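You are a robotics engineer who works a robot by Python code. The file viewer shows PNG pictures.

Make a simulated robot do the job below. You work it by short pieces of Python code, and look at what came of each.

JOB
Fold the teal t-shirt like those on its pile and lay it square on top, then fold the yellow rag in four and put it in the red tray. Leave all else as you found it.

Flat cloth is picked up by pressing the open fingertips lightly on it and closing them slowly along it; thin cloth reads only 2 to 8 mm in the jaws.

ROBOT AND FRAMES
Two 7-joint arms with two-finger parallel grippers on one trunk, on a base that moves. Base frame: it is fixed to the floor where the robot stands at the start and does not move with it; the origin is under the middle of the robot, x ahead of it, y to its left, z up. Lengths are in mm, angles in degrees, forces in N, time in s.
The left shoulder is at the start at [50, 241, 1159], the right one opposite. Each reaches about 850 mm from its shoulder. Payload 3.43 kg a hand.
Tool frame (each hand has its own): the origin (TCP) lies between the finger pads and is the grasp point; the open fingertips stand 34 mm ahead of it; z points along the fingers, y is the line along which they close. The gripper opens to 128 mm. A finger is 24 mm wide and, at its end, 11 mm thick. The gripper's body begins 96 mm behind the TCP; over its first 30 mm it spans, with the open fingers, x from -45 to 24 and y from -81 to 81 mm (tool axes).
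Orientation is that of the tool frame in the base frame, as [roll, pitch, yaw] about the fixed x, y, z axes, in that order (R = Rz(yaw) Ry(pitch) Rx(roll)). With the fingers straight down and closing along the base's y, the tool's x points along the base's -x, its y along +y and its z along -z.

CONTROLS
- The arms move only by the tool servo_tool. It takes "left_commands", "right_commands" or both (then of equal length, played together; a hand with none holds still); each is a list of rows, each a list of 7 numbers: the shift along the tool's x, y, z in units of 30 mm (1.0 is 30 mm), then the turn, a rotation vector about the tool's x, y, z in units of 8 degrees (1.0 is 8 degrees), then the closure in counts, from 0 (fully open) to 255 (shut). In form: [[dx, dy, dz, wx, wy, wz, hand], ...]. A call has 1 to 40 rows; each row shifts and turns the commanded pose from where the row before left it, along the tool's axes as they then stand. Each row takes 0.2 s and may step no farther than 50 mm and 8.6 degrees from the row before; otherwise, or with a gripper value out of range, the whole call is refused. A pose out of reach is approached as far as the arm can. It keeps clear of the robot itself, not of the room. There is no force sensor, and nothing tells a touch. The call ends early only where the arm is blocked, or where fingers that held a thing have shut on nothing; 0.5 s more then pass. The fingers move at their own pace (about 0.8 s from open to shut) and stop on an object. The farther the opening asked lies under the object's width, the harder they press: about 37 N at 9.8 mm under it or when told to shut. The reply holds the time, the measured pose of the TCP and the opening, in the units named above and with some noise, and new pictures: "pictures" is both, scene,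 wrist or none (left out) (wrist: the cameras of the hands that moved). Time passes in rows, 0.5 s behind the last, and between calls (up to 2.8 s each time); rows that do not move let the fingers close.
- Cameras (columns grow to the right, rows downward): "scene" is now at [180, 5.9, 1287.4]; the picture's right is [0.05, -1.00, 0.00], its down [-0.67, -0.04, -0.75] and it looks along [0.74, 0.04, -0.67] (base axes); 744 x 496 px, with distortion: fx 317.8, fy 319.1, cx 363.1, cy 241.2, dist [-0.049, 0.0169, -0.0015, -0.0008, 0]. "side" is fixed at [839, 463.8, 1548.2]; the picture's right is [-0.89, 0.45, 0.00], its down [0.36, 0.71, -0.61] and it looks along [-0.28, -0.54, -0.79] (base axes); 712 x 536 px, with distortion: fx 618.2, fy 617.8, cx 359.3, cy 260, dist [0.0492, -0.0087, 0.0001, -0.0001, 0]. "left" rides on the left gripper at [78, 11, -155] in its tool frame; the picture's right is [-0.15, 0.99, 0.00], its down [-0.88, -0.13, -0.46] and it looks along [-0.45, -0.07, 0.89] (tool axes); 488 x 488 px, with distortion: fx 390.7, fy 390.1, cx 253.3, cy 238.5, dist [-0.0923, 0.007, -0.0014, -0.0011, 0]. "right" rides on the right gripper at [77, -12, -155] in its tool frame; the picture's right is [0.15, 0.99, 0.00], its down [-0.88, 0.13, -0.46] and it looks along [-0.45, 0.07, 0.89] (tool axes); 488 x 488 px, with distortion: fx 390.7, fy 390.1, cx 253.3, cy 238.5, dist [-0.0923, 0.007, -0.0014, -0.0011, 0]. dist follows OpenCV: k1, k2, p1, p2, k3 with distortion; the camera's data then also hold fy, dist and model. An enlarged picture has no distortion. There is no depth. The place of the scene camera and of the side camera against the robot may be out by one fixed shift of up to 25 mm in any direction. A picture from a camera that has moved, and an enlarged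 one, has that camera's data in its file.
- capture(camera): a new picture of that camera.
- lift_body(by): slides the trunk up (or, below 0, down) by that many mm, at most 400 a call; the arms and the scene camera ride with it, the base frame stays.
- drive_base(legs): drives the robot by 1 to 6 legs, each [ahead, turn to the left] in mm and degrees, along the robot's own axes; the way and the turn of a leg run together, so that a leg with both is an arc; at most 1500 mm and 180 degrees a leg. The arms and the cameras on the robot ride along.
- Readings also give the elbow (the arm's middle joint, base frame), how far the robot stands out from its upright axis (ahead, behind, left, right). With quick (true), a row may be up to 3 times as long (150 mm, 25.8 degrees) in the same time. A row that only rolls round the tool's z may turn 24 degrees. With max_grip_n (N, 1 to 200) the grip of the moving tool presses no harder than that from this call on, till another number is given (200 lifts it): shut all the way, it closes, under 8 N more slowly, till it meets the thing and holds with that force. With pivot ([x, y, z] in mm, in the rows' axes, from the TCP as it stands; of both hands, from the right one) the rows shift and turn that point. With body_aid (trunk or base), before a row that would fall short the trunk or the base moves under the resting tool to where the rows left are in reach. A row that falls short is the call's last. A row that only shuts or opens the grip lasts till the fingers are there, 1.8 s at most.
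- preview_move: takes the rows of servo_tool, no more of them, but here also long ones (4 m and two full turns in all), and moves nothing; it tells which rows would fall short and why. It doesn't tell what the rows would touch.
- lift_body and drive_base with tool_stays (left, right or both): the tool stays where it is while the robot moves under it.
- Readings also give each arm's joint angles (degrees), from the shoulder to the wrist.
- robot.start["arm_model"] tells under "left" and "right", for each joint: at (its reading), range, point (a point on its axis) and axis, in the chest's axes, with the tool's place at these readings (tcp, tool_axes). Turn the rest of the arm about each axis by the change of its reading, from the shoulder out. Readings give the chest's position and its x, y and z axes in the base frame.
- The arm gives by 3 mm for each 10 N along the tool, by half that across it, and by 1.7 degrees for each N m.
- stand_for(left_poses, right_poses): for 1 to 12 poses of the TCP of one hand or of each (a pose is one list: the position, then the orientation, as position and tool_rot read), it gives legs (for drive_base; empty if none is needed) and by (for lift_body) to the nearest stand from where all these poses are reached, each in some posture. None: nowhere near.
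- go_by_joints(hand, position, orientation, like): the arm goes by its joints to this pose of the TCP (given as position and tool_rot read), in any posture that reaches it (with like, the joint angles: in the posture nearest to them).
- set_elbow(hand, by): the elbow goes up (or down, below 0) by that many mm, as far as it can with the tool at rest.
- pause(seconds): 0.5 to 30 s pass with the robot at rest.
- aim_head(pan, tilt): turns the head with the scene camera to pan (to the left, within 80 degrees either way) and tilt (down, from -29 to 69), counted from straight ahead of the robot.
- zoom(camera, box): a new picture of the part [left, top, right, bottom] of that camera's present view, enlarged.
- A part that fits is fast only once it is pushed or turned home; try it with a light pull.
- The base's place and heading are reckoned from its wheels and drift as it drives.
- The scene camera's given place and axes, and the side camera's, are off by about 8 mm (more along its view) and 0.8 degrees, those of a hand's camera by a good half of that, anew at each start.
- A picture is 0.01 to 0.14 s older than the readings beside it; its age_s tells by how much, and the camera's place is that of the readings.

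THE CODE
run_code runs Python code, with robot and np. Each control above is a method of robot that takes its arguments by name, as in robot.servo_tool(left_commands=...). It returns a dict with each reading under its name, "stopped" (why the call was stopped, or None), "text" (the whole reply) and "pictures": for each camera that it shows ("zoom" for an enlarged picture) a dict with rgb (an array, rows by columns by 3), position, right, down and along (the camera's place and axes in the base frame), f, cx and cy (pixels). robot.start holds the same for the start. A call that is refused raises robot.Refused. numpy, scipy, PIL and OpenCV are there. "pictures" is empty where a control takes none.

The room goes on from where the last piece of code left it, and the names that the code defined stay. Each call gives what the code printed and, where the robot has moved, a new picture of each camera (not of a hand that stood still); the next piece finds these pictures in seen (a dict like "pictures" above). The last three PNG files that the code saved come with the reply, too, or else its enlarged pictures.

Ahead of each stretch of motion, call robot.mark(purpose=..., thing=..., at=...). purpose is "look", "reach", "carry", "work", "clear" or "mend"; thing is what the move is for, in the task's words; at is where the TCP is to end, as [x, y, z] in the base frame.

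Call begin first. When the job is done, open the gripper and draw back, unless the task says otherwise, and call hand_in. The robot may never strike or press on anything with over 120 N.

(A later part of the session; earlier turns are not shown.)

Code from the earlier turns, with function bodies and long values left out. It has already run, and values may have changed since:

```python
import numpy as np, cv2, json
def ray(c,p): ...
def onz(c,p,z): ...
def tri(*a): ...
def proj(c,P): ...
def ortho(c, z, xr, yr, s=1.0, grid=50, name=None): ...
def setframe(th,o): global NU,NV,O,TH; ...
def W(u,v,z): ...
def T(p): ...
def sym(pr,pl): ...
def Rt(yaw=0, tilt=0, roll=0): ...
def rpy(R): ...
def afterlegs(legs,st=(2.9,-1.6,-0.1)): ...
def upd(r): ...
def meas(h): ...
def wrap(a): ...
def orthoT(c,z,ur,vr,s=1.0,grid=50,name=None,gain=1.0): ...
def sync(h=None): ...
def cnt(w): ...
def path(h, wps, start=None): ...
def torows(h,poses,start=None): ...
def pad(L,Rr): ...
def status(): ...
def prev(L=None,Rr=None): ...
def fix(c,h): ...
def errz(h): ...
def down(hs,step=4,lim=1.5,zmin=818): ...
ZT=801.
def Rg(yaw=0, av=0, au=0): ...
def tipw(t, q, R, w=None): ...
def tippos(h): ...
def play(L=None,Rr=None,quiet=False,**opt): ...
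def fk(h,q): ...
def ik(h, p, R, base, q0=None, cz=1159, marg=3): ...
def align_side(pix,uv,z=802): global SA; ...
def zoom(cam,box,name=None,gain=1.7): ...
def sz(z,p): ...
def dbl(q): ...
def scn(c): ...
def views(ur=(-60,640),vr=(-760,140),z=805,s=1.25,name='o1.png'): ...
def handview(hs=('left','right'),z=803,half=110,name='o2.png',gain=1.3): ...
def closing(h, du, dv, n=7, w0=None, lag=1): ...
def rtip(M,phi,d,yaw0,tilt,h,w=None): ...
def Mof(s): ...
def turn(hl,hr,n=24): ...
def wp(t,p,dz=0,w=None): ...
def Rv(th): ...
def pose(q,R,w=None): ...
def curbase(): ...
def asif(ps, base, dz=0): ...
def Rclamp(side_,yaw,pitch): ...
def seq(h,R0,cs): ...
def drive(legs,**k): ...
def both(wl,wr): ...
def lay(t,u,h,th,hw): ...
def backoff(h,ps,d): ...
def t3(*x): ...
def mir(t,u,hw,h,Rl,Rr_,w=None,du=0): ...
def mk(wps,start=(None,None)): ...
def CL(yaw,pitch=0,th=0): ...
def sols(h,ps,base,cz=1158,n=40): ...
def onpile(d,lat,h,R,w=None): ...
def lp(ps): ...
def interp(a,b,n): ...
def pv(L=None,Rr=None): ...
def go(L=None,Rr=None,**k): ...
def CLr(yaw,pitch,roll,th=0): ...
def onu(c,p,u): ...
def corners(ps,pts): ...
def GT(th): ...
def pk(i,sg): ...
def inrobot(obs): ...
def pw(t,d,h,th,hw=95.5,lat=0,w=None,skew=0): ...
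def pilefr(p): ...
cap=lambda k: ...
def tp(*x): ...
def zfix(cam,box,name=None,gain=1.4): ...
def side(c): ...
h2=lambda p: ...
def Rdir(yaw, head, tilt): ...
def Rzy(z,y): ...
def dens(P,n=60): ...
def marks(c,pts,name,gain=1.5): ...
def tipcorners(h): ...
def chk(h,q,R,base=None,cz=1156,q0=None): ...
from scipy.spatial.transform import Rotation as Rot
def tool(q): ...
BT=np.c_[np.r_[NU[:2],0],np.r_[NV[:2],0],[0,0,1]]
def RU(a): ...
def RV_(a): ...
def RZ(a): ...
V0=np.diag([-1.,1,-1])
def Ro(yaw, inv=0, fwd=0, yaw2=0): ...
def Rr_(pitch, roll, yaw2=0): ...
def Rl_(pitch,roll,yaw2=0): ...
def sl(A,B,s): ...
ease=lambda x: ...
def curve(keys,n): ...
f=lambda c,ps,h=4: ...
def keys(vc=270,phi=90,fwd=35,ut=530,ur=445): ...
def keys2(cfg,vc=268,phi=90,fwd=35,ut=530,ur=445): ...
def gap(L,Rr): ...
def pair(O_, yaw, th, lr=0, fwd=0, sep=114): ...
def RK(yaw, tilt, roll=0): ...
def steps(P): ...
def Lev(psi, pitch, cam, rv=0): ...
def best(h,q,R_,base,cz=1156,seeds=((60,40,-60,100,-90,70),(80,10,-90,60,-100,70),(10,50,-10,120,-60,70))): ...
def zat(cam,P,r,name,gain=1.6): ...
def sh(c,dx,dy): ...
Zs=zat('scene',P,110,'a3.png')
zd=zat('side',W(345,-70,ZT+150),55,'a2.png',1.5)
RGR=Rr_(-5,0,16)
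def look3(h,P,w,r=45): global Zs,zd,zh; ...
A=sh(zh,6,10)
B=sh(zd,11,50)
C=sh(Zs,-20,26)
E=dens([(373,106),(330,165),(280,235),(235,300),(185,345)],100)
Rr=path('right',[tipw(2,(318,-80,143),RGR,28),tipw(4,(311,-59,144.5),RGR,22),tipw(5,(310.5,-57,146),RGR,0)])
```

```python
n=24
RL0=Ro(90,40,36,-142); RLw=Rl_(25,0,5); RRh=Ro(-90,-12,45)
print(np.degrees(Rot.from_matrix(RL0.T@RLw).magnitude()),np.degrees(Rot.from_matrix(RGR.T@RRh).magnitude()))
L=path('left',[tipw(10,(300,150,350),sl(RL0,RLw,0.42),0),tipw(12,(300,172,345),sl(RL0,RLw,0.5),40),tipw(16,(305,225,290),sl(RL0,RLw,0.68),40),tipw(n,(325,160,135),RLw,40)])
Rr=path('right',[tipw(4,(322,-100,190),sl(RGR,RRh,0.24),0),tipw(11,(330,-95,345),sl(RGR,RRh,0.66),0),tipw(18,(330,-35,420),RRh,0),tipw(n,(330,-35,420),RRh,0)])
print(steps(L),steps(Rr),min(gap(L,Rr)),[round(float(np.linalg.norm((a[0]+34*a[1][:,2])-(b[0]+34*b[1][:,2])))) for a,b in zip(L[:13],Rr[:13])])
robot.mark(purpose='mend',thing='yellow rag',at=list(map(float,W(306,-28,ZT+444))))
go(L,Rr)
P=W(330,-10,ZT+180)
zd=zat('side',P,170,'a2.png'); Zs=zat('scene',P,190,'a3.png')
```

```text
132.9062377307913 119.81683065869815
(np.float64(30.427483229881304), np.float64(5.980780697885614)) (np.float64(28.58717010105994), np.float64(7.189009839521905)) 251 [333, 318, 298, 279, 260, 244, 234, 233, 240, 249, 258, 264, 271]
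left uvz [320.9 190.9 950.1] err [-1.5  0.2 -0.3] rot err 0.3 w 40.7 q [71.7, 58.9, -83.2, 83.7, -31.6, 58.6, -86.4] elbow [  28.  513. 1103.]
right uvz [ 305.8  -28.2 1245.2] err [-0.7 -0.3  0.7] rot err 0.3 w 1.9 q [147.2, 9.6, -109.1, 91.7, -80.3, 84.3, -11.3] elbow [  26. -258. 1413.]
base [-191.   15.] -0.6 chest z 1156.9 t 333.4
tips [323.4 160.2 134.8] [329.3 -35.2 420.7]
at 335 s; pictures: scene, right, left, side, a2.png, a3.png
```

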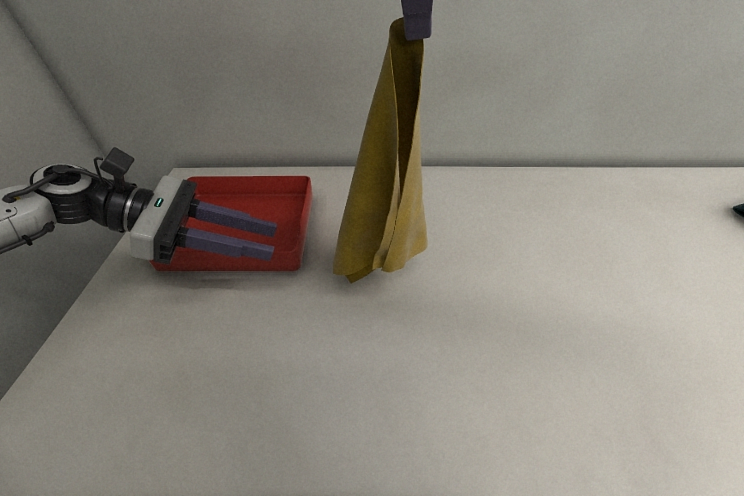

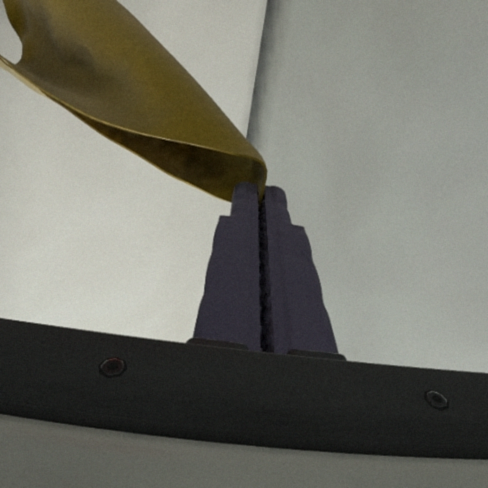

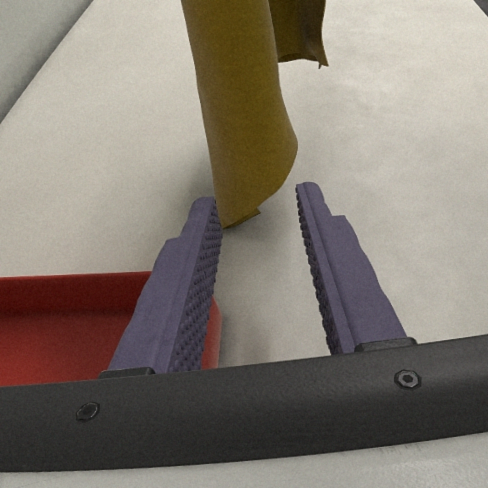

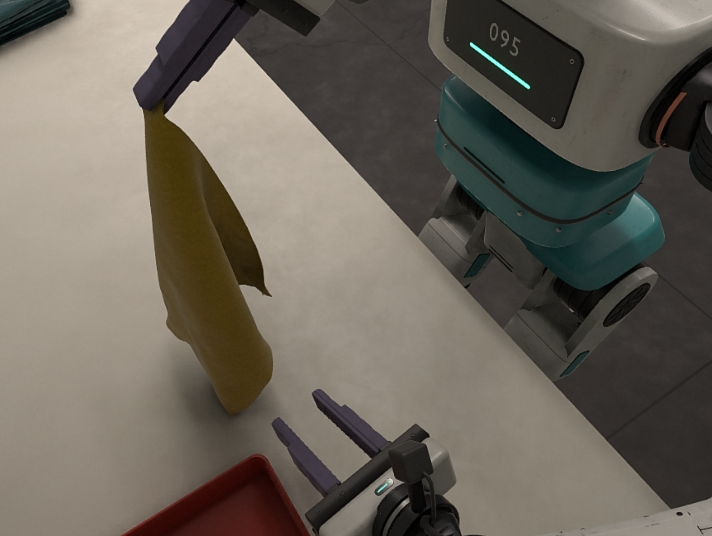

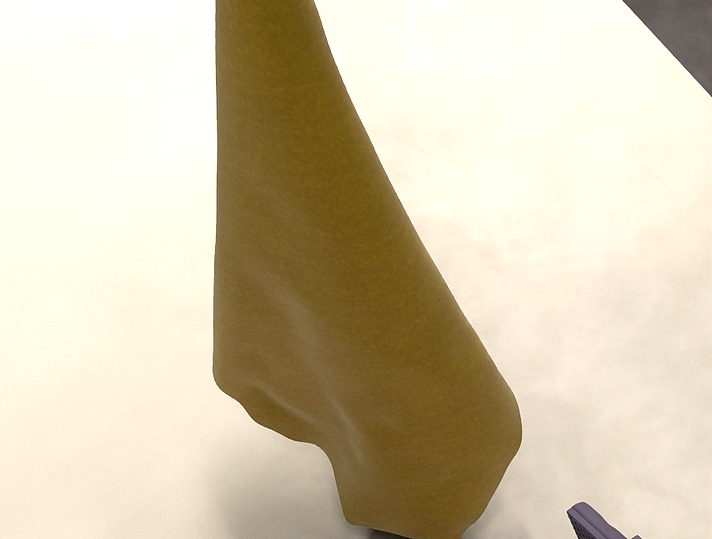

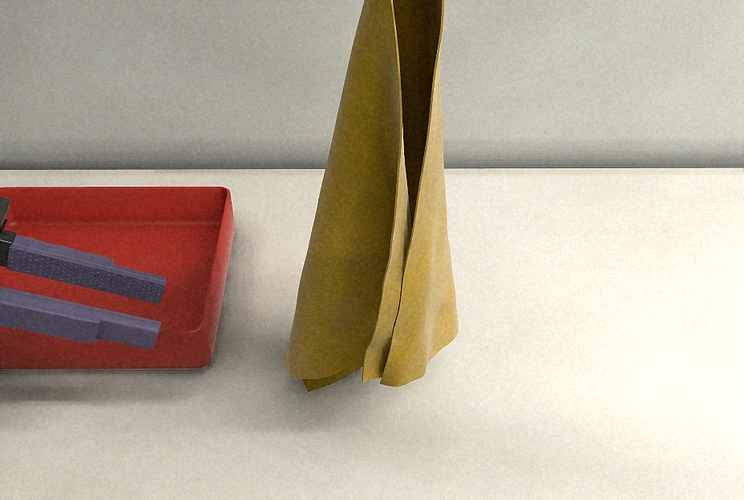

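```python
P=W(290,-20,ZT+110)
zd=zat('side',P,110,'a2.png'); Zs=zat('scene',P,80,'a3.png'); zl=zfix('left',[150,0,400,250],'a1.png',1.8)
print(T(zl['position']))
```

```text
[ 300.35228006  298.39001191 1086.4       ]
at 338 s; pictures: a2.png, a3.png, a1.png
```

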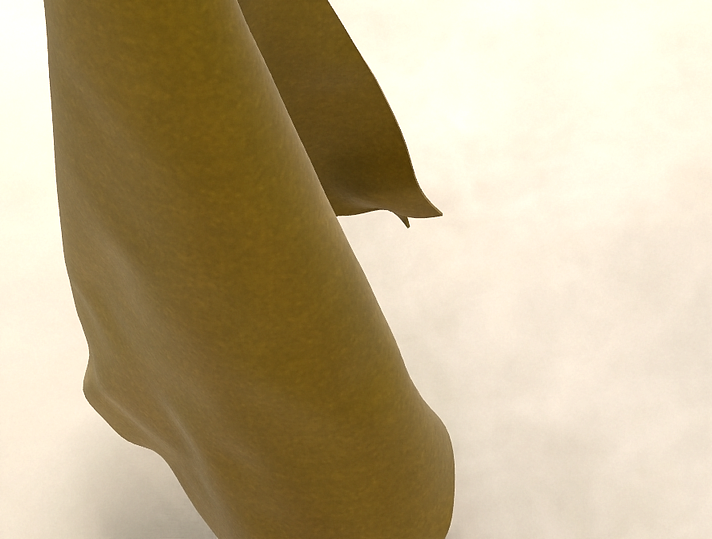

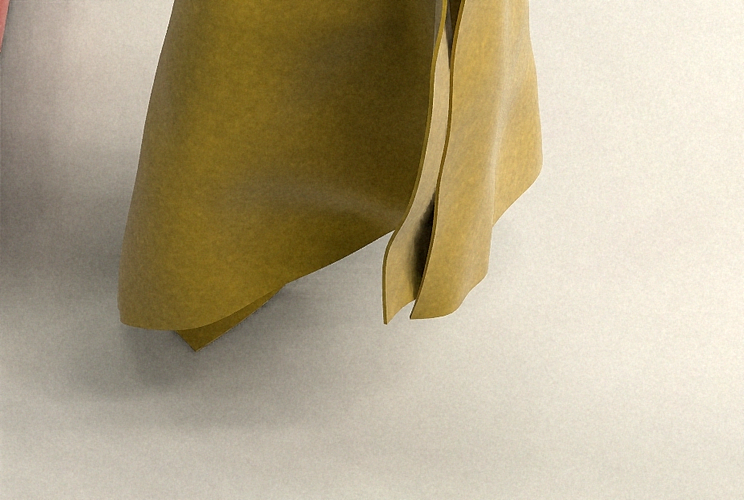

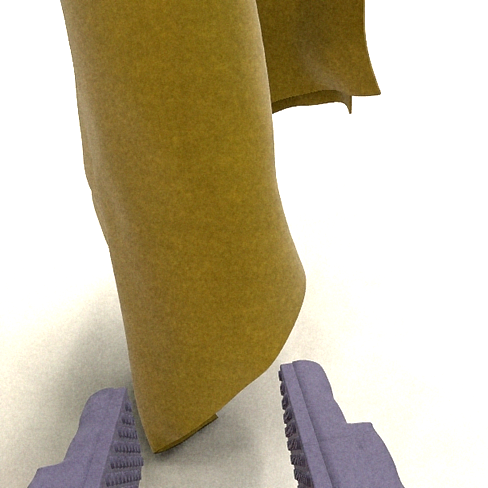

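```python
print('d',t3((Zs,(386,323)),(zd,(442,214)),(zl,(380,95))),'b',t3((Zs,(411,318)),(zd,(408,227)),(zl,(350,113))))
robot.mark(purpose='mend',thing='yellow rag',at=list(map(float,W(306,-28,ZT+444))))
drive([[-130,0]],tool_stays='right')
P=W(270,-20,ZT+110)
zd=zat('side',P,60,'a2.png'); Zs=zat('scene',P,50,'a3.png')
```

```text
d (array([252., -20., 125.]), [3.5, 4.2, 5.7]) b (array([264., -30., 114.]), [3.8, 4.1, 6.1])
[] None
left uvz [192.  192.1 950.2] err [0. 0. 0.] rot err 0.0 w 40.7 q [71.7, 58.9, -83.1, 83.7, -31.7, 58.6, -86.6] elbow [-101.  513. 1104.]
right uvz [ 306.9  -28.4 1244.8] err [0. 0. 0.] rot err 0.0 w 1.9 q [133.7, 0.9, -113.0, 61.6, -86.1, 79.1, -29.3] elbow [ -46. -210. 1366.]
base [-324.   21.] -0.2 chest z 1156.9 t 341.6
tips [194.6 161.4 134.9] [330.5 -35.5 420.4]
at 342 s; pictures: scene, left, side, a2.png, a3.png
```

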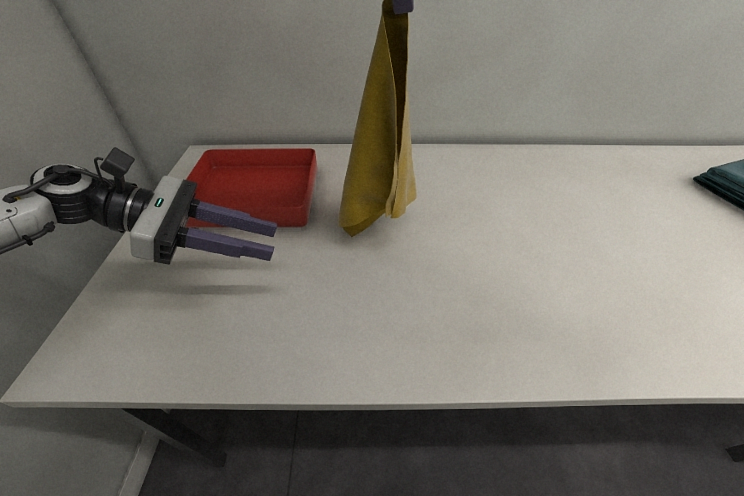

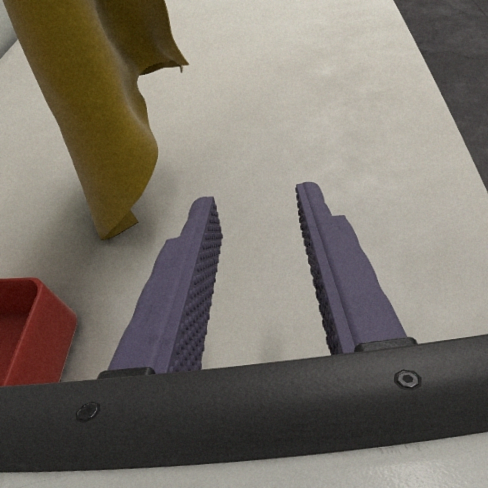

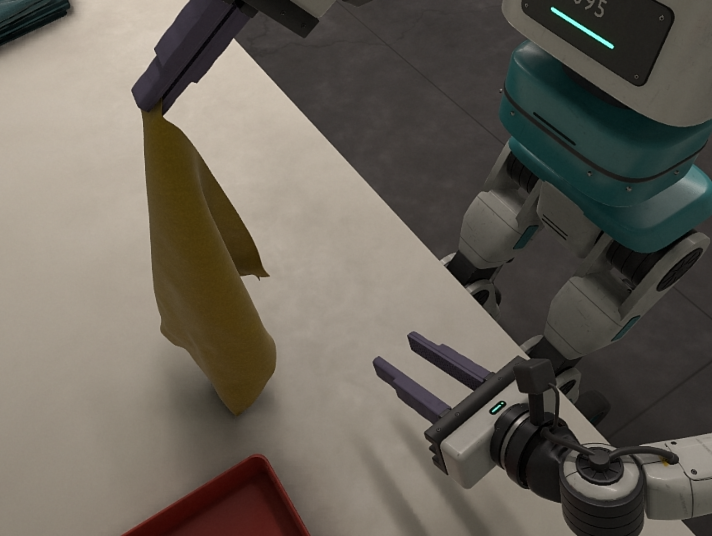

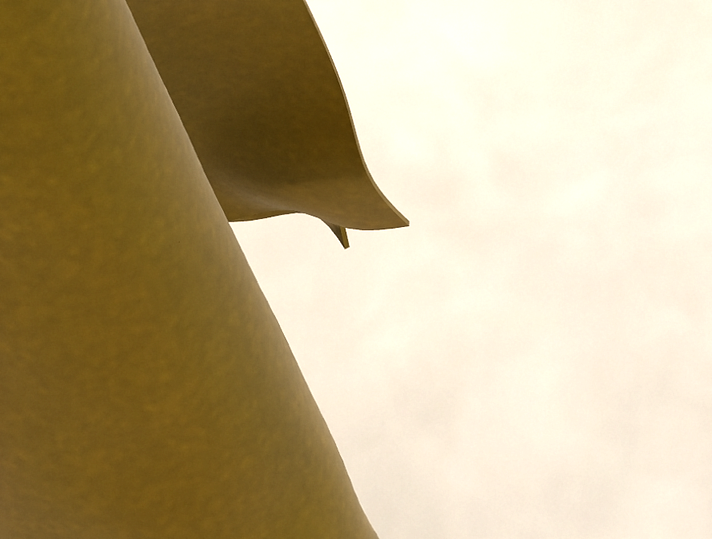

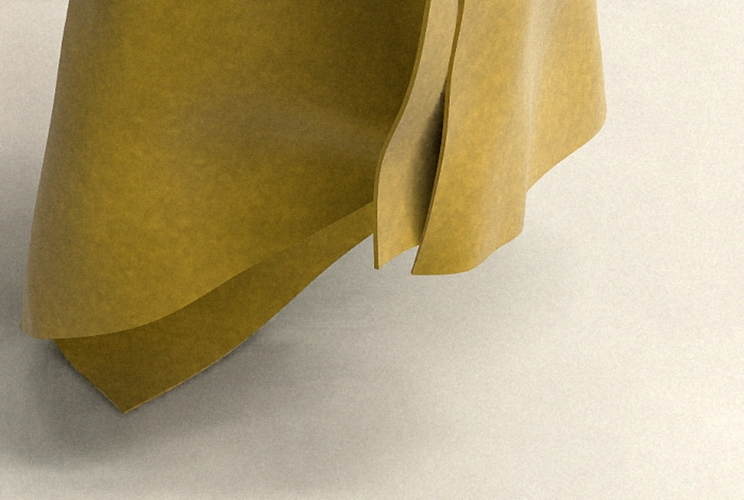

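```python
RGL3=Rl_(10,0,80)
print(chk('left',(270,-40,132),RGL3,q0=[71.7,58.9,-83.1,83.7,-31.7,58.6,-86.6]))
L=path('left',[tipw(5,(190,60,140),sl(RLw,RGL3,0.5),26),tipw(10,(212,-28,138),RGL3,20)])
robot.mark(purpose='mend',thing='yellow rag',at=list(map(float,W(179,-22,ZT+144))))
go(L,None)
look3('left',W(245,-35,ZT+128),20)
```

```text
(array([  42.,   10.,  -74.,  101.,  -31.,  -72., -106.]), 0.0, array([-60., 295., 932.]))
left uvz [178.  -22.8 945.3] err [-1.1 -0.6  0.4] rot err 0.3 w 20.7 q [76.1, 10.1, -111.5, 113.0, -10.4, -95.9, -73.0] elbow [  25.  294. 1075.]
right uvz [ 306.3  -28.2 1244.8] err [-0.6  0.3  0. ] rot err 0.0 w 1.9 q [133.7, 0.9, -112.8, 61.6, -86.2, 79.3, -29.3] elbow [ -46. -210. 1365.]
base [-324.   21.] -0.2 chest z 1156.6 t 344.7
tips [210.9 -28.6 138.3] [329.9 -35.2 420.4]
hand [[177.0, 297.0], [286.0, 281.0]]
side [[567.0, 175.0], [524.0, 84.0]]
scene [[312.0, 269.0], [417.0, 281.0]]
at 345 s; pictures: scene, left, side, a1.png, a2.png, a3.png
```

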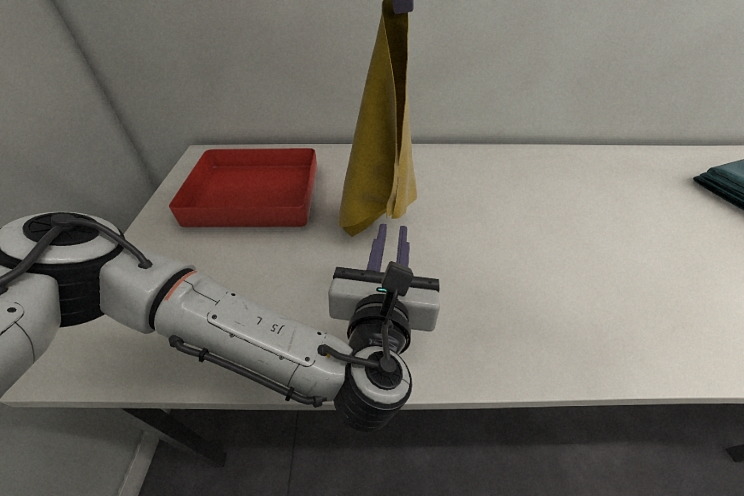

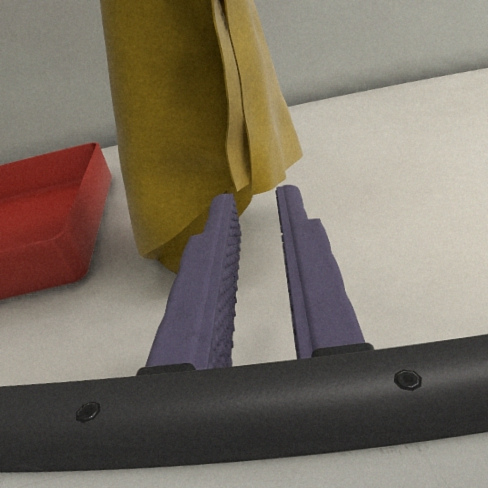

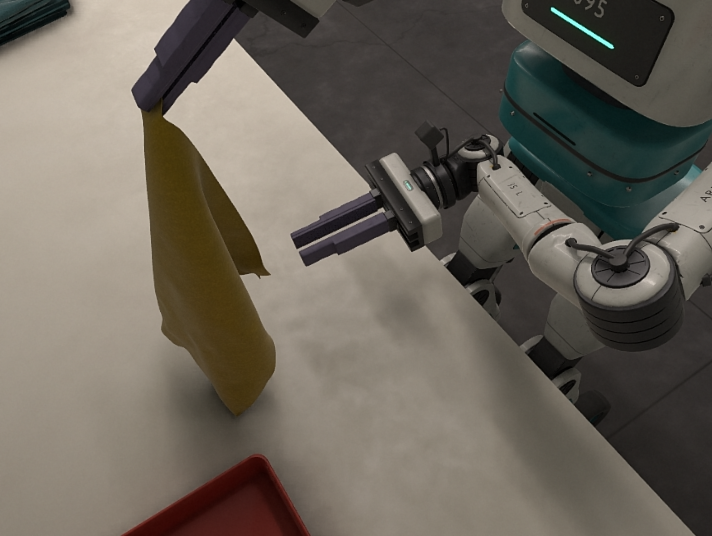

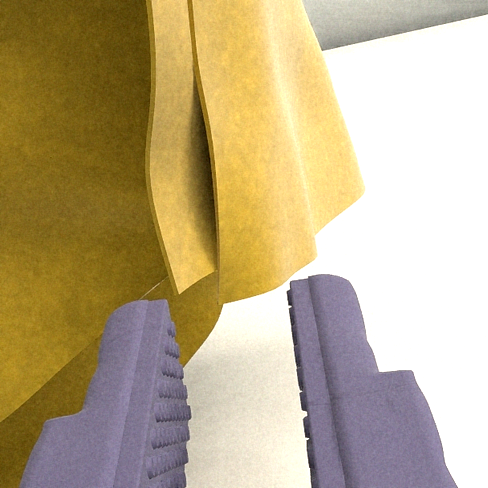

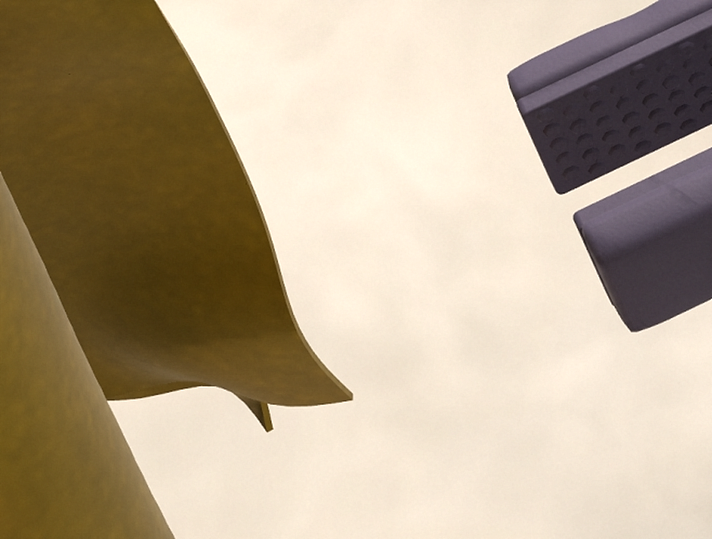

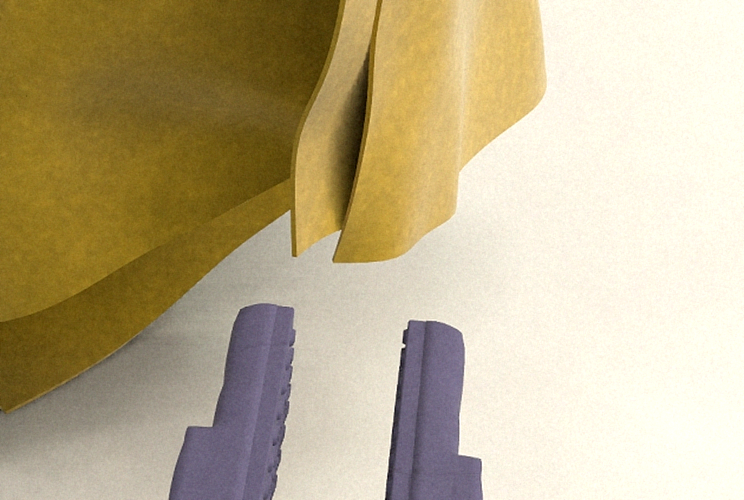

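```python
A=sh(zh,-2,1);B=sh(zd,-4,20);C=sh(Zs,-13,39)
print('d',t3((A,(179,293)),(B,(353,398)),(C,(295,256))))
print('b',t3((A,(220,303)),(B,(271,430)),(C,(334,261))))
E=dens([(353,398),(320,365),(295,325),(280,270),(262,200),(235,140),(200,65)],140)
for p in [(168,260),(157,220),(148,180),(150,130),(153,80)]:
    r=[t3((A,p),(B,tuple(e))) for e in E]; k0=np.argmin([x[1][0] for x in r]); print('d edge',p,r[k0],E[k0].round())
E=dens([(353,398),(310,404),(270,404),(240,395),(215,386),(160,393),(110,400)],140)
for p in [(195,282),(214,271)]:
    r=[t3((A,p),(B,tuple(e))) for e in E]; k0=np.argmin([x[1][0] for x in r]); print('d bottom',p,r[k0],E[k0].round())
p,R=meas('left')
for px in [(220,303),(217,250),(215,200),(209,140)]:
    o=A['position']; v=onz(A,px,ZT+100)-o; v/=np.linalg.norm(v)
    s=(272-T(o)[0])/(BT.T@v)[0]; print('b edge at u=272',px,T(o+v*s).round()-[0,0,ZT])
```

```text
d (array([255., -21., 128.]), [1.3, 2.6, 1.3])
b (array([267., -31., 117.]), [1.3, 2.7, 1.5])
d edge (168, 260) (array([258., -22., 135.]), [0.1, 0.1]) [319. 364.]
d edge (157, 220) (array([260., -21., 144.]), [0.1, 0.1]) [302. 337.]
d edge (148, 180) (array([261., -21., 153.]), [0.1, 0.1]) [289. 305.]
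d edge (150, 130) (array([261., -24., 164.]), [0.0, 0.0]) [274. 248.]
d edge (153, 80) (array([261., -26., 174.]), [0.0, 0.0]) [259. 194.]
d bottom (195, 282) (array([266., -27., 124.]), [0.0, 0.0]) [266. 403.]
d bottom (214, 271) (array([270., -32., 124.]), [0.0, 0.0]) [231. 392.]
b edge at u=272 (220, 303) [272. -33. 114.]
b edge at u=272 (217, 250) [272. -34. 128.]
b edge at u=272 (215, 200) [272. -36. 141.]
b edge at u=272 (209, 140) [272. -37. 155.]
at 345 s; pictures: none, as the robot has not moved
```

```python
L=path('left',[tipw(2,(242,-16,141),RGL3,18),tipw(4,(271,-20,139),RGL3,18),tipw(5,(274,-18.5,138.5),RGL3,0)])
robot.mark(purpose='mend',thing='yellow rag',at=list(map(float,W(241,-13,ZT+144))))
go(L,None)
look3('left',W(268,-22,ZT+135),2)
```

```text
left uvz [240.2 -12.4 945.5] err [-0.9  0.3  0.1] rot err 0.3 w 1.8 q [78.7, 13.1, -110.5, 104.8, -8.8, -84.0, -71.5] elbow [  27.  310. 1090.]
right uvz [ 306.3  -28.3 1244.8] err [-0.6  0.2  0. ] rot err 0.0 w 1.9 q [133.7, 0.9, -112.8, 61.5, -86.2, 79.3, -29.3] elbow [ -46. -210. 1365.]
base [-324.   21.] -0.2 chest z 1156.4 t 346.1
tips [273.1 -18.2 138.6] [329.9 -35.3 420.4]
hand [[226.0, 290.0], [237.0, 288.0]]
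side [[318.0, 256.0], [314.0, 247.0]]
scene [[358.0, 172.0], [368.0, 173.0]]
at 347 s; pictures: scene, left, side, a1.png, a2.png, a3.png
```

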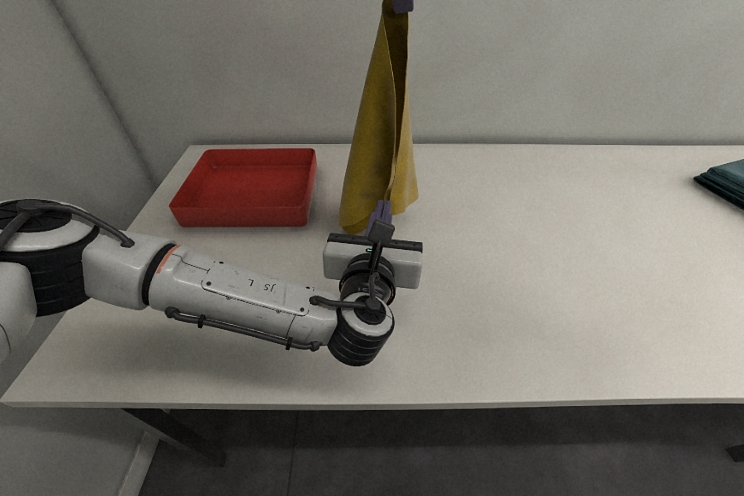

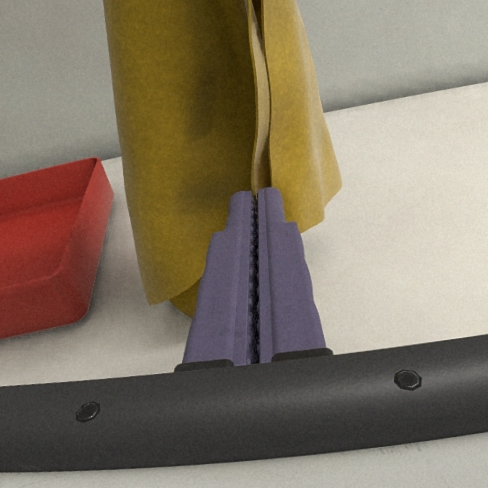

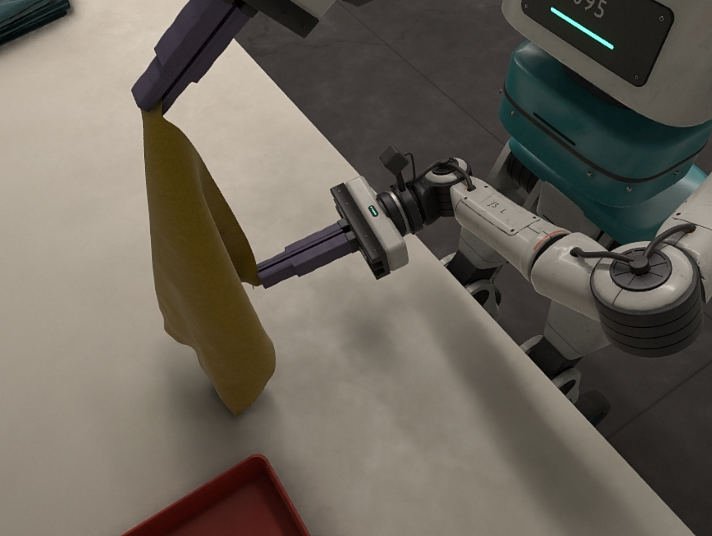

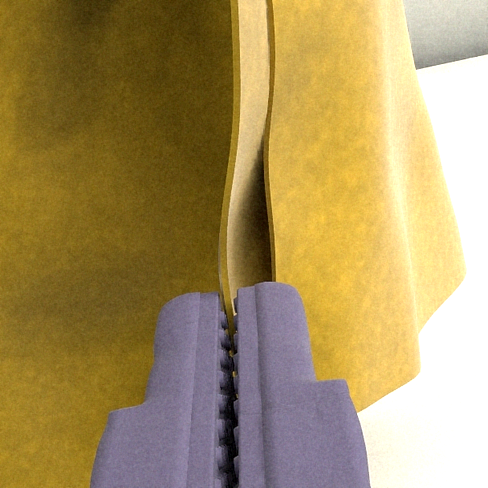

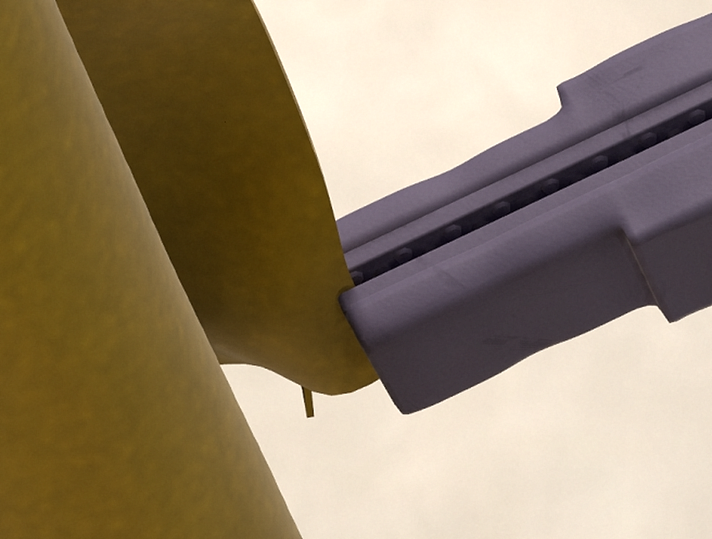

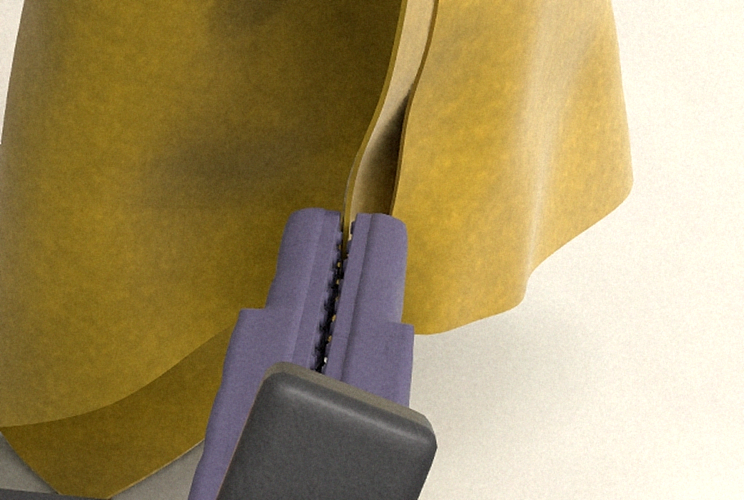

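```python
def RA(camyaw,lean,sd_=0): return BT@RU(sd_)@RV_(-lean)@RZ(camyaw)@V0
n=15
l0=np.array([274,-18.5,138.5]); r0=np.array([330,-35,420.]); r1=np.array([293,78,348.])
RLs=RA(180,20,-8); RRs=RA(0,26,12)
WL=[];WR=[]
for i in range(1,n+1):
    s=ease(i/n); r=r0+(r1-r0)*s
    a=np.radians(11.2+78.8*s); rad=287-10*np.sin(np.pi*s)+20*s
    l=r+np.array([-rad*np.sin(a),16.5*(1-s),-rad*np.cos(a)])
    WL.append(tipw(i,tuple(l),sl(RGL3,RLs,i/n),0)); WR.append(tipw(i,tuple(r),sl(RRh,RRs,i/n),0))
L=path('left',WL);Rr=path('right',WR)
print(steps(L),steps(Rr),gap(L,Rr)); print(pv(L,Rr))
print([np.round(w[1]) .tolist() for w in WL[::2]])
for h,q,R_,q0 in [('left',(-14,78,348),RLs,[110,30,-90,110,80,-100,-80]),('left',(-14,-170,112),RA(180,14,5),[90,0,-90,100,70,-90,-90]),('left',(-14,60,14),RA(180,14,-20),[70,30,-80,120,50,-90,-90]),('right',(293,78,348),RRs,[120,0,-100,50,-90,90,-120]),('right',(293,-170,112),RA(0,24,10),[90,20,-90,70,-100,80,-120]),('right',(293,60,14),RA(0,24,-10),[80,0,-90,50,-100,70,-110])]:
    print(h,q,chk(h,q,R_,q0=q0))
```

```text
(np.float64(33.01929326675827), np.float64(4.035869884914965)) (np.float64(10.685697724278219), np.float64(5.924577681214558)) [176, 167, 157, 150, 147, 144, 129, 117, 106, 93, 88, 90, 94, 92, 91]
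every row is in reach
[[225.0, -9.0, 949.0], [183.0, 1.0, 960.0], [130.0, 15.0, 981.0], [76.0, 30.0, 1014.0], [30.0, 47.0, 1058.0], [-2.0, 62.0, 1105.0], [-20.0, 74.0, 1148.0], [-26.0, 82.0, 1181.0]]
left (-14, 78, 348) (array([ 123.,   29.,  -66.,  122.,  115., -101.,  -77.]), 0.0, array([ -40.,  394., 1314.]))
left (-14, -170, 112) (array([ 96., -20., -90.,  89.,  83., -92., -72.]), 27.6, array([  10.,  135., 1184.]))
left (-14, 60, 14) (array([ 57.,  41., -83., 141.,  46., -81., -81.]), 0.0, array([ -63.,  447., 1022.]))
right (293, 78, 348) (array([ 117.,   -0.,  -90.,   53.,  -83.,   82., -122.]), 0.0, array([ 1.000e+00, -2.010e+02,  1.298e+03]))
right (293, -170, 112) (array([  88.,   43.,  -87.,   90., -103.,   68., -129.]), 0.0, array([ -36., -419., 1149.]))
right (293, 60, 14) (array([  85.,  -11., -103.,   50., -113.,   75., -115.]), 0.0, array([  24., -144., 1123.]))
at 347 s; pictures: scene, side
```

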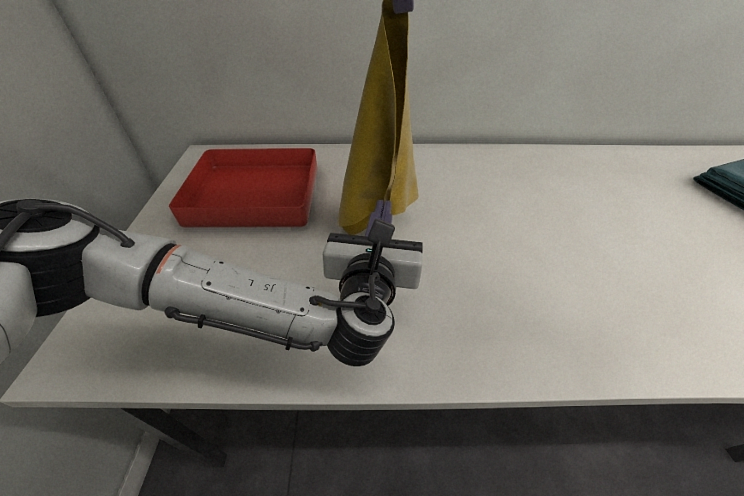

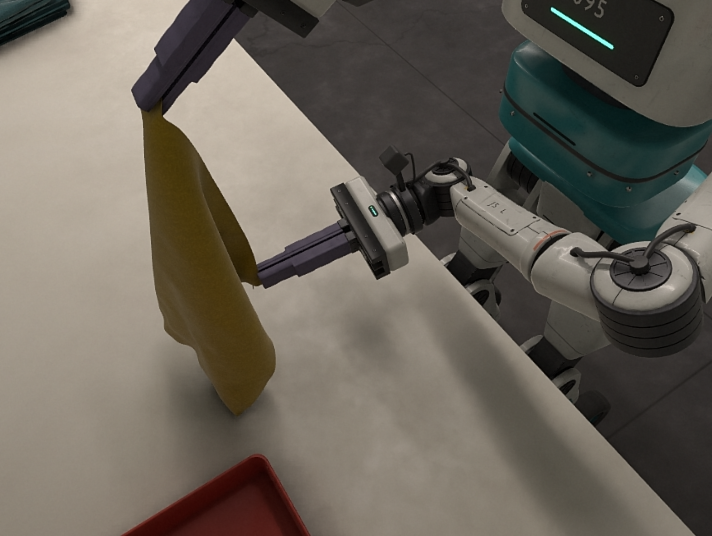

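```python
r1=np.array([293,98,348.]); RLs=RA(180,17,-8); RRs=RA(0,28,12)
WL=[];WR=[]
for i in range(1,n+1):
    s=ease(i/n); r=r0+(r1-r0)*s
    a=np.radians(11.2+78.8*s); rad=287-10*np.sin(np.pi*s)+20*s
    l=r+np.array([-rad*np.sin(a),16.5*(1-s),-rad*np.cos(a)])
    WL.append(tipw(i,tuple(l),sl(RGL3,RLs,i/n),0)); WR.append(tipw(i,tuple(r),sl(RRh,RRs,i/n),0))
L=path('left',WL);Rr=path('right',WR)
robot.mark(purpose='work',thing='yellow rag',at=list(map(float,W(277,92,ZT+377))))
go(L,Rr)
zd=zat('side',W(140,98,ZT+190),200,'a2.png')
```

```text
left uvz [ -24.3  103.2 1181.3] err [-0.3  0.7  0.1] rot err 0.2 w 1.8 q [121.8, 33.5, -66.0, 122.1, 117.9, -101.8, -81.5] elbow [ -47.  415. 1305.]
right uvz [ 276.5   91.9 1178.3] err [-0.5  0.2 -0.1] rot err 0.3 w 1.9 q [121.4, -3.4, -98.7, 52.7, -75.8, 75.7, -120.2] elbow [ -11. -187. 1315.]
base [-324.   21.] -0.2 chest z 1157.0 t 350.4
tips [-14.3  98.7 348.1] [292.5  98.3 348. ]
at 351 s; pictures: scene, right, left, side, a2.png
```

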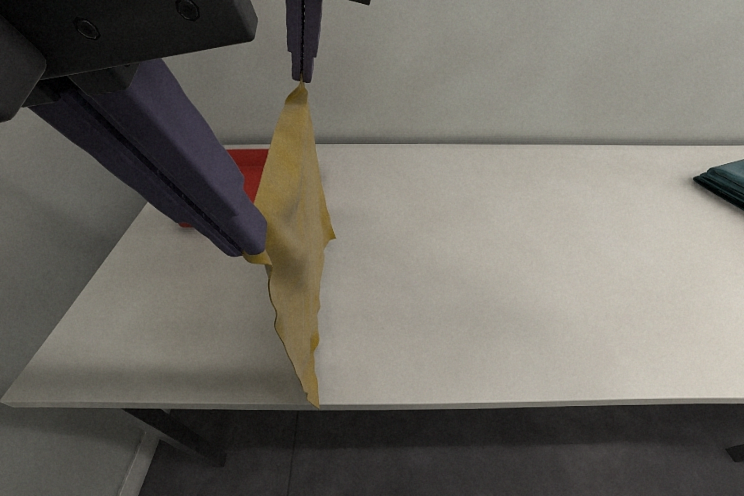

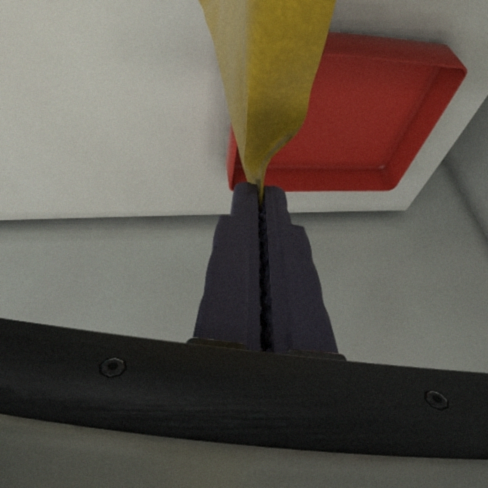

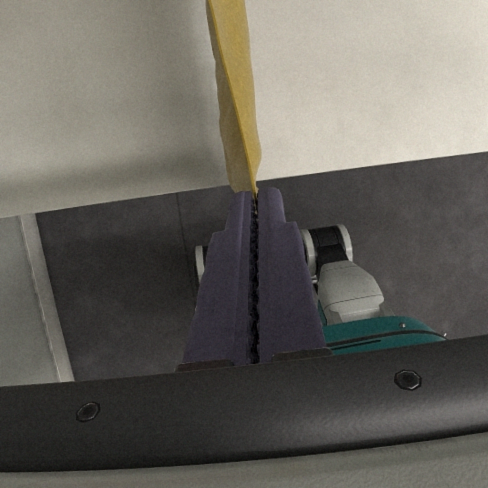

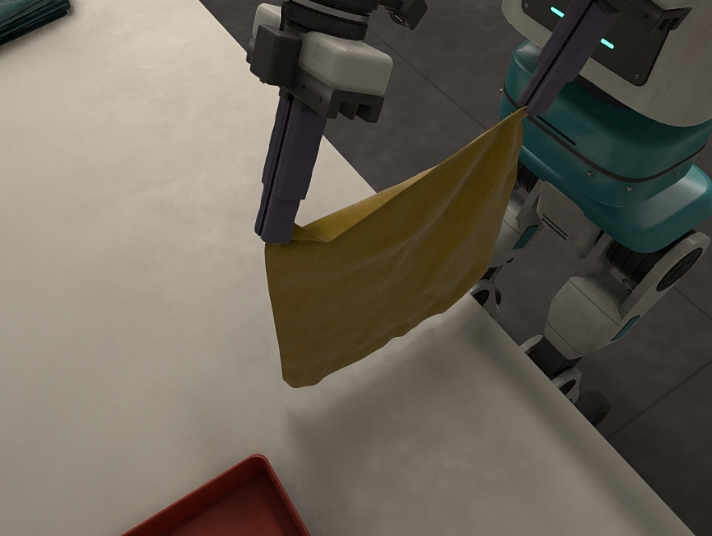

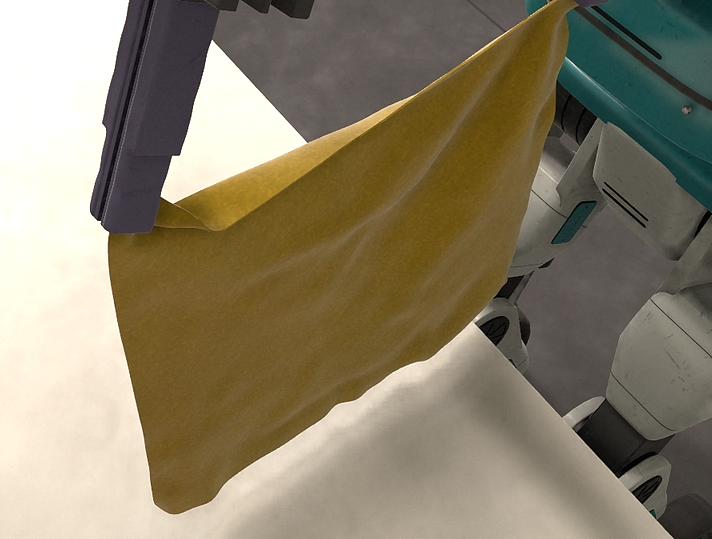

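```python
sc=scn(cap('scene')); sd=side(cap('side'))
Zs=zfix('scene',[200,200,420,430],'a1.png',1.5)
zd=side(zoom('side',[430,60,600,320],'a2.png',1.9))
zl=zfix('left',[200,140,310,250],'a3.png',1.5)
print('far bottom',t3((sc,(335,238)),(sd,(284,380))))
for h in (0,10,20,30,40): print(h,T(onz(sc,(319,407),ZT+h)).round(),proj(sd,onz(sc,(319,407),ZT+h)).round())
```

```text
far bottom (array([296.,  75.,  32.]), [2.6, 2.6])
0 [-13.  85. 801.] [[476. 291.]]
10 [-16.  83. 811.] [[479. 285.]]
20 [-19.  82. 821.] [[481. 280.]]
30 [-22.  81. 831.] [[483. 274.]]
40 [-25.  79. 841.] [[485. 268.]]
at 353 s; pictures: a1.png, a2.png, a3.png
```

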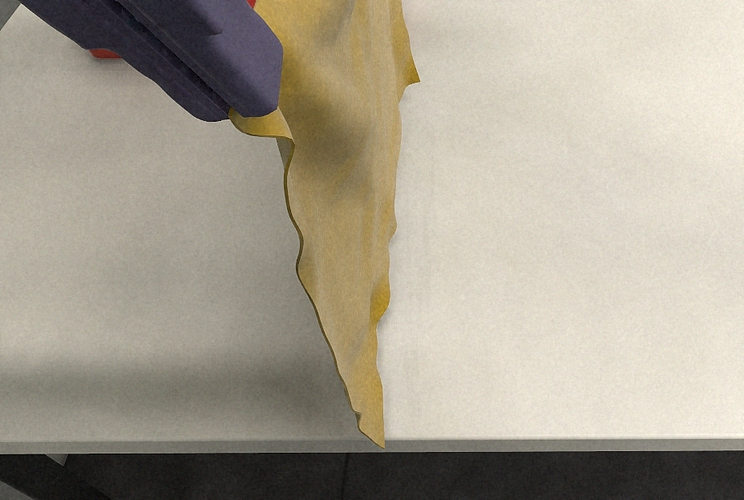

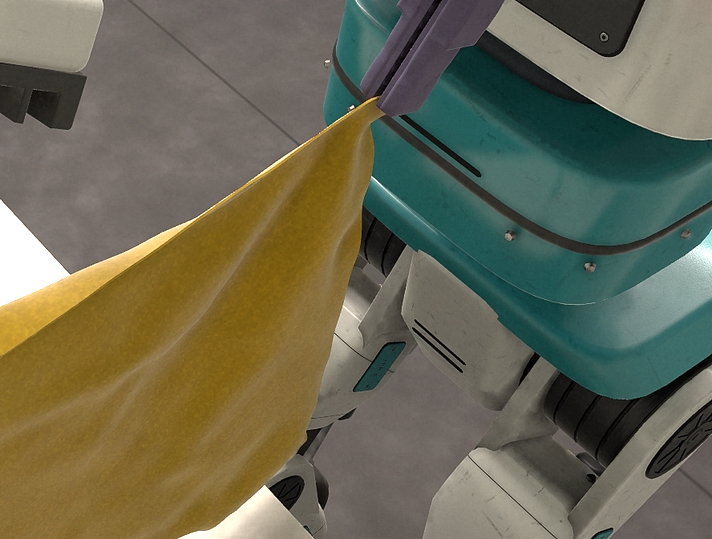

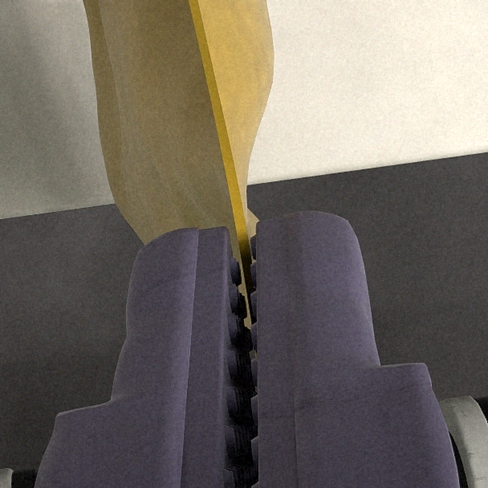

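```python
print('table edge',[T(onz(Zs,p,ZT)).round()[:2] for p in [(100,441),(380,440),(700,438)]])
n=14
KL=[(-14,98,348),(-18,72,325),(-20,5,262),(-20,-80,188),(-20,-172,122)]
KR=[(293,98,348),(289,72,318),(287,5,250),(287,-80,176),(287,-172,110)]
RLd=RA(180,13,-12); RRd=RA(0,20,16)
WL=[tipw(i+1,tuple(p),sl(RLs,RLd,ease((i+1)/n)),0) for i,p in enumerate(curve(KL,n))]
WR=[tipw(i+1,tuple(p),sl(RRs,RRd,ease((i+1)/n)),0) for i,p in enumerate(curve(KR,n))]
L=path('left',WL);Rr=path('right',WR)
print(gap(L,Rr))
robot.mark(purpose='work',thing='yellow rag',at=list(map(float,W(275,-181,ZT+141))))
go(L,Rr)
views((-100,400),(-300,220),803,1.25)
```

```text
table edge [array([ -9., 277.]), array([-10.,  93.]), array([ -10., -117.])]
[80, 81, 81, 82, 82, 83, 84, 85, 86, 87, 89, 90, 91, 92]
left uvz [ -29.2 -164.5  955.6] err [-1.5  0.6  0.2] rot err 0.2 w 1.8 q [103.9, -13.9, -94.1, 100.1, 84.8, -75.3, -62.2] elbow [  15.  164. 1226.]
right uvz [ 275.1 -180.7  941.1] err [-0.3  0.2 -0.6] rot err 0.2 w 1.9 q [102.9, 43.0, -109.7, 87.0, -82.0, 54.3, -135.4] elbow [ -43. -421. 1203.]
base [-324.   21.] -0.2 chest z 1156.2 t 356.1
tips [ -21.4 -171.4  122.2] [ 286.8 -171.8  109.4]
at 356 s; pictures: scene, right, left, side, o1.png
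```

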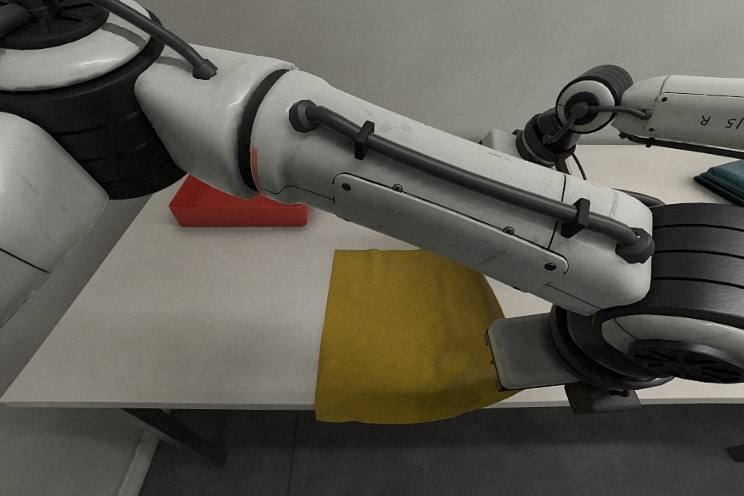

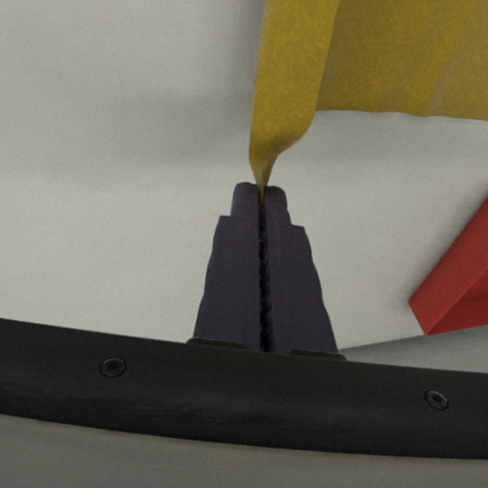

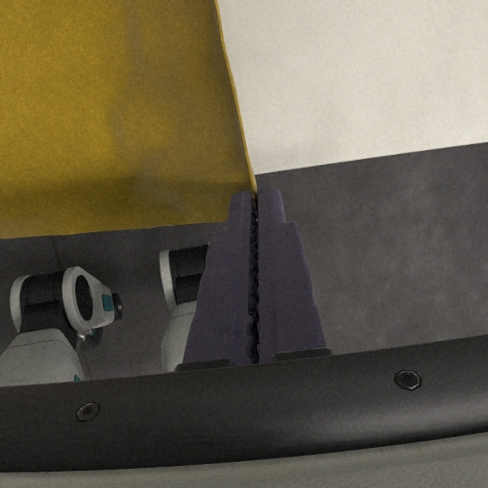

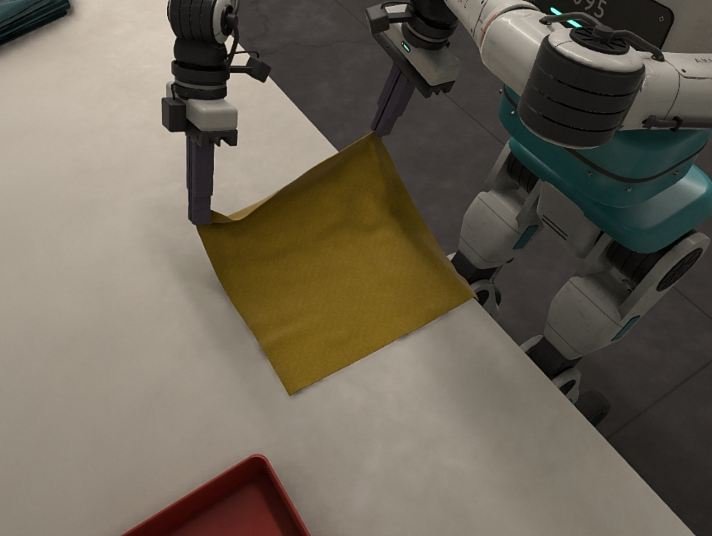

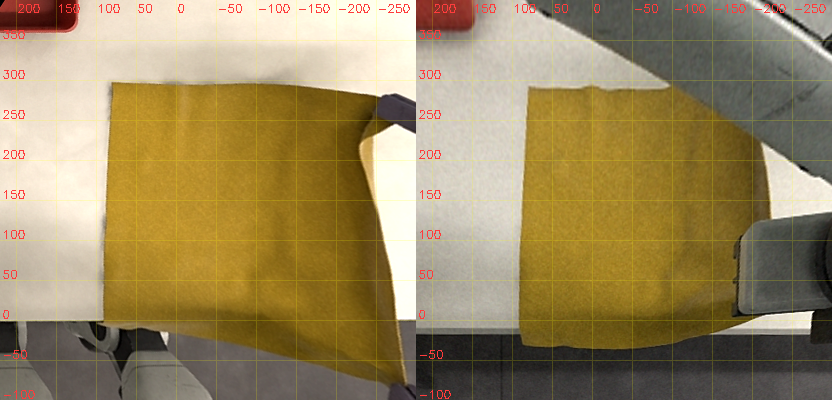

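```python
cr=fix(cap('right'),'right'); cl=fix(cap('left'),'left'); sd=side(cap('side')); sc=scn(cap('scene'))
g=lambda c,ps,h=2:[T(onz(c,p,ZT+h)).round(1)[:2].tolist() for p in ps]
print('left cam table edge',g(cl,[(262,174),(380,157),(486,143)],0),'rag near edge',g(cl,[(2,239),(100,232)],-10))
print('right cam far edge',g(cr,[(320,110),(400,113),(486,121)]))
print('right cam tray',g(cr,[(428,335),(410,302)],0))
print('scene',g(sc,[(334,250),(318,370),(316,403),(420,250)]),g(sc,[(315,420),(380,424)],-10), g(sc,[(200,403),(600,402)],0))
print('side',g(sd,[(290,395),(470,299),(260,345)]))
zd=side(zoom('side',[420,230,520,320],'a2.png',1.9)); Zs=zfix('scene',[290,360,450,460],'a1.png',1.6)
```

```text
left cam table edge [[-11.1, -196.6], [-12.2, -302.7], [-13.6, -412.7]] rag near edge [[-28.4, 22.9], [-37.1, -56.3]]
right cam far edge [[295.3, -93.4], [296.5, -20.4], [301.7, 76.9]]
right cam tray [[778.9, 275.4], [630.3, 157.2]]
scene [[288.8, 80.4], [39.1, 90.4], [-8.5, 88.9], [287.7, -96.9]] [[-27.5, 89.8], [-33.1, -1.3]] [[-8.9, 255.4], [-13.4, -320.0]]
side [[296.3, 80.6], [5.4, 91.8], [294.6, -6.4]]
at 356 s; pictures: a2.png, a1.png
```

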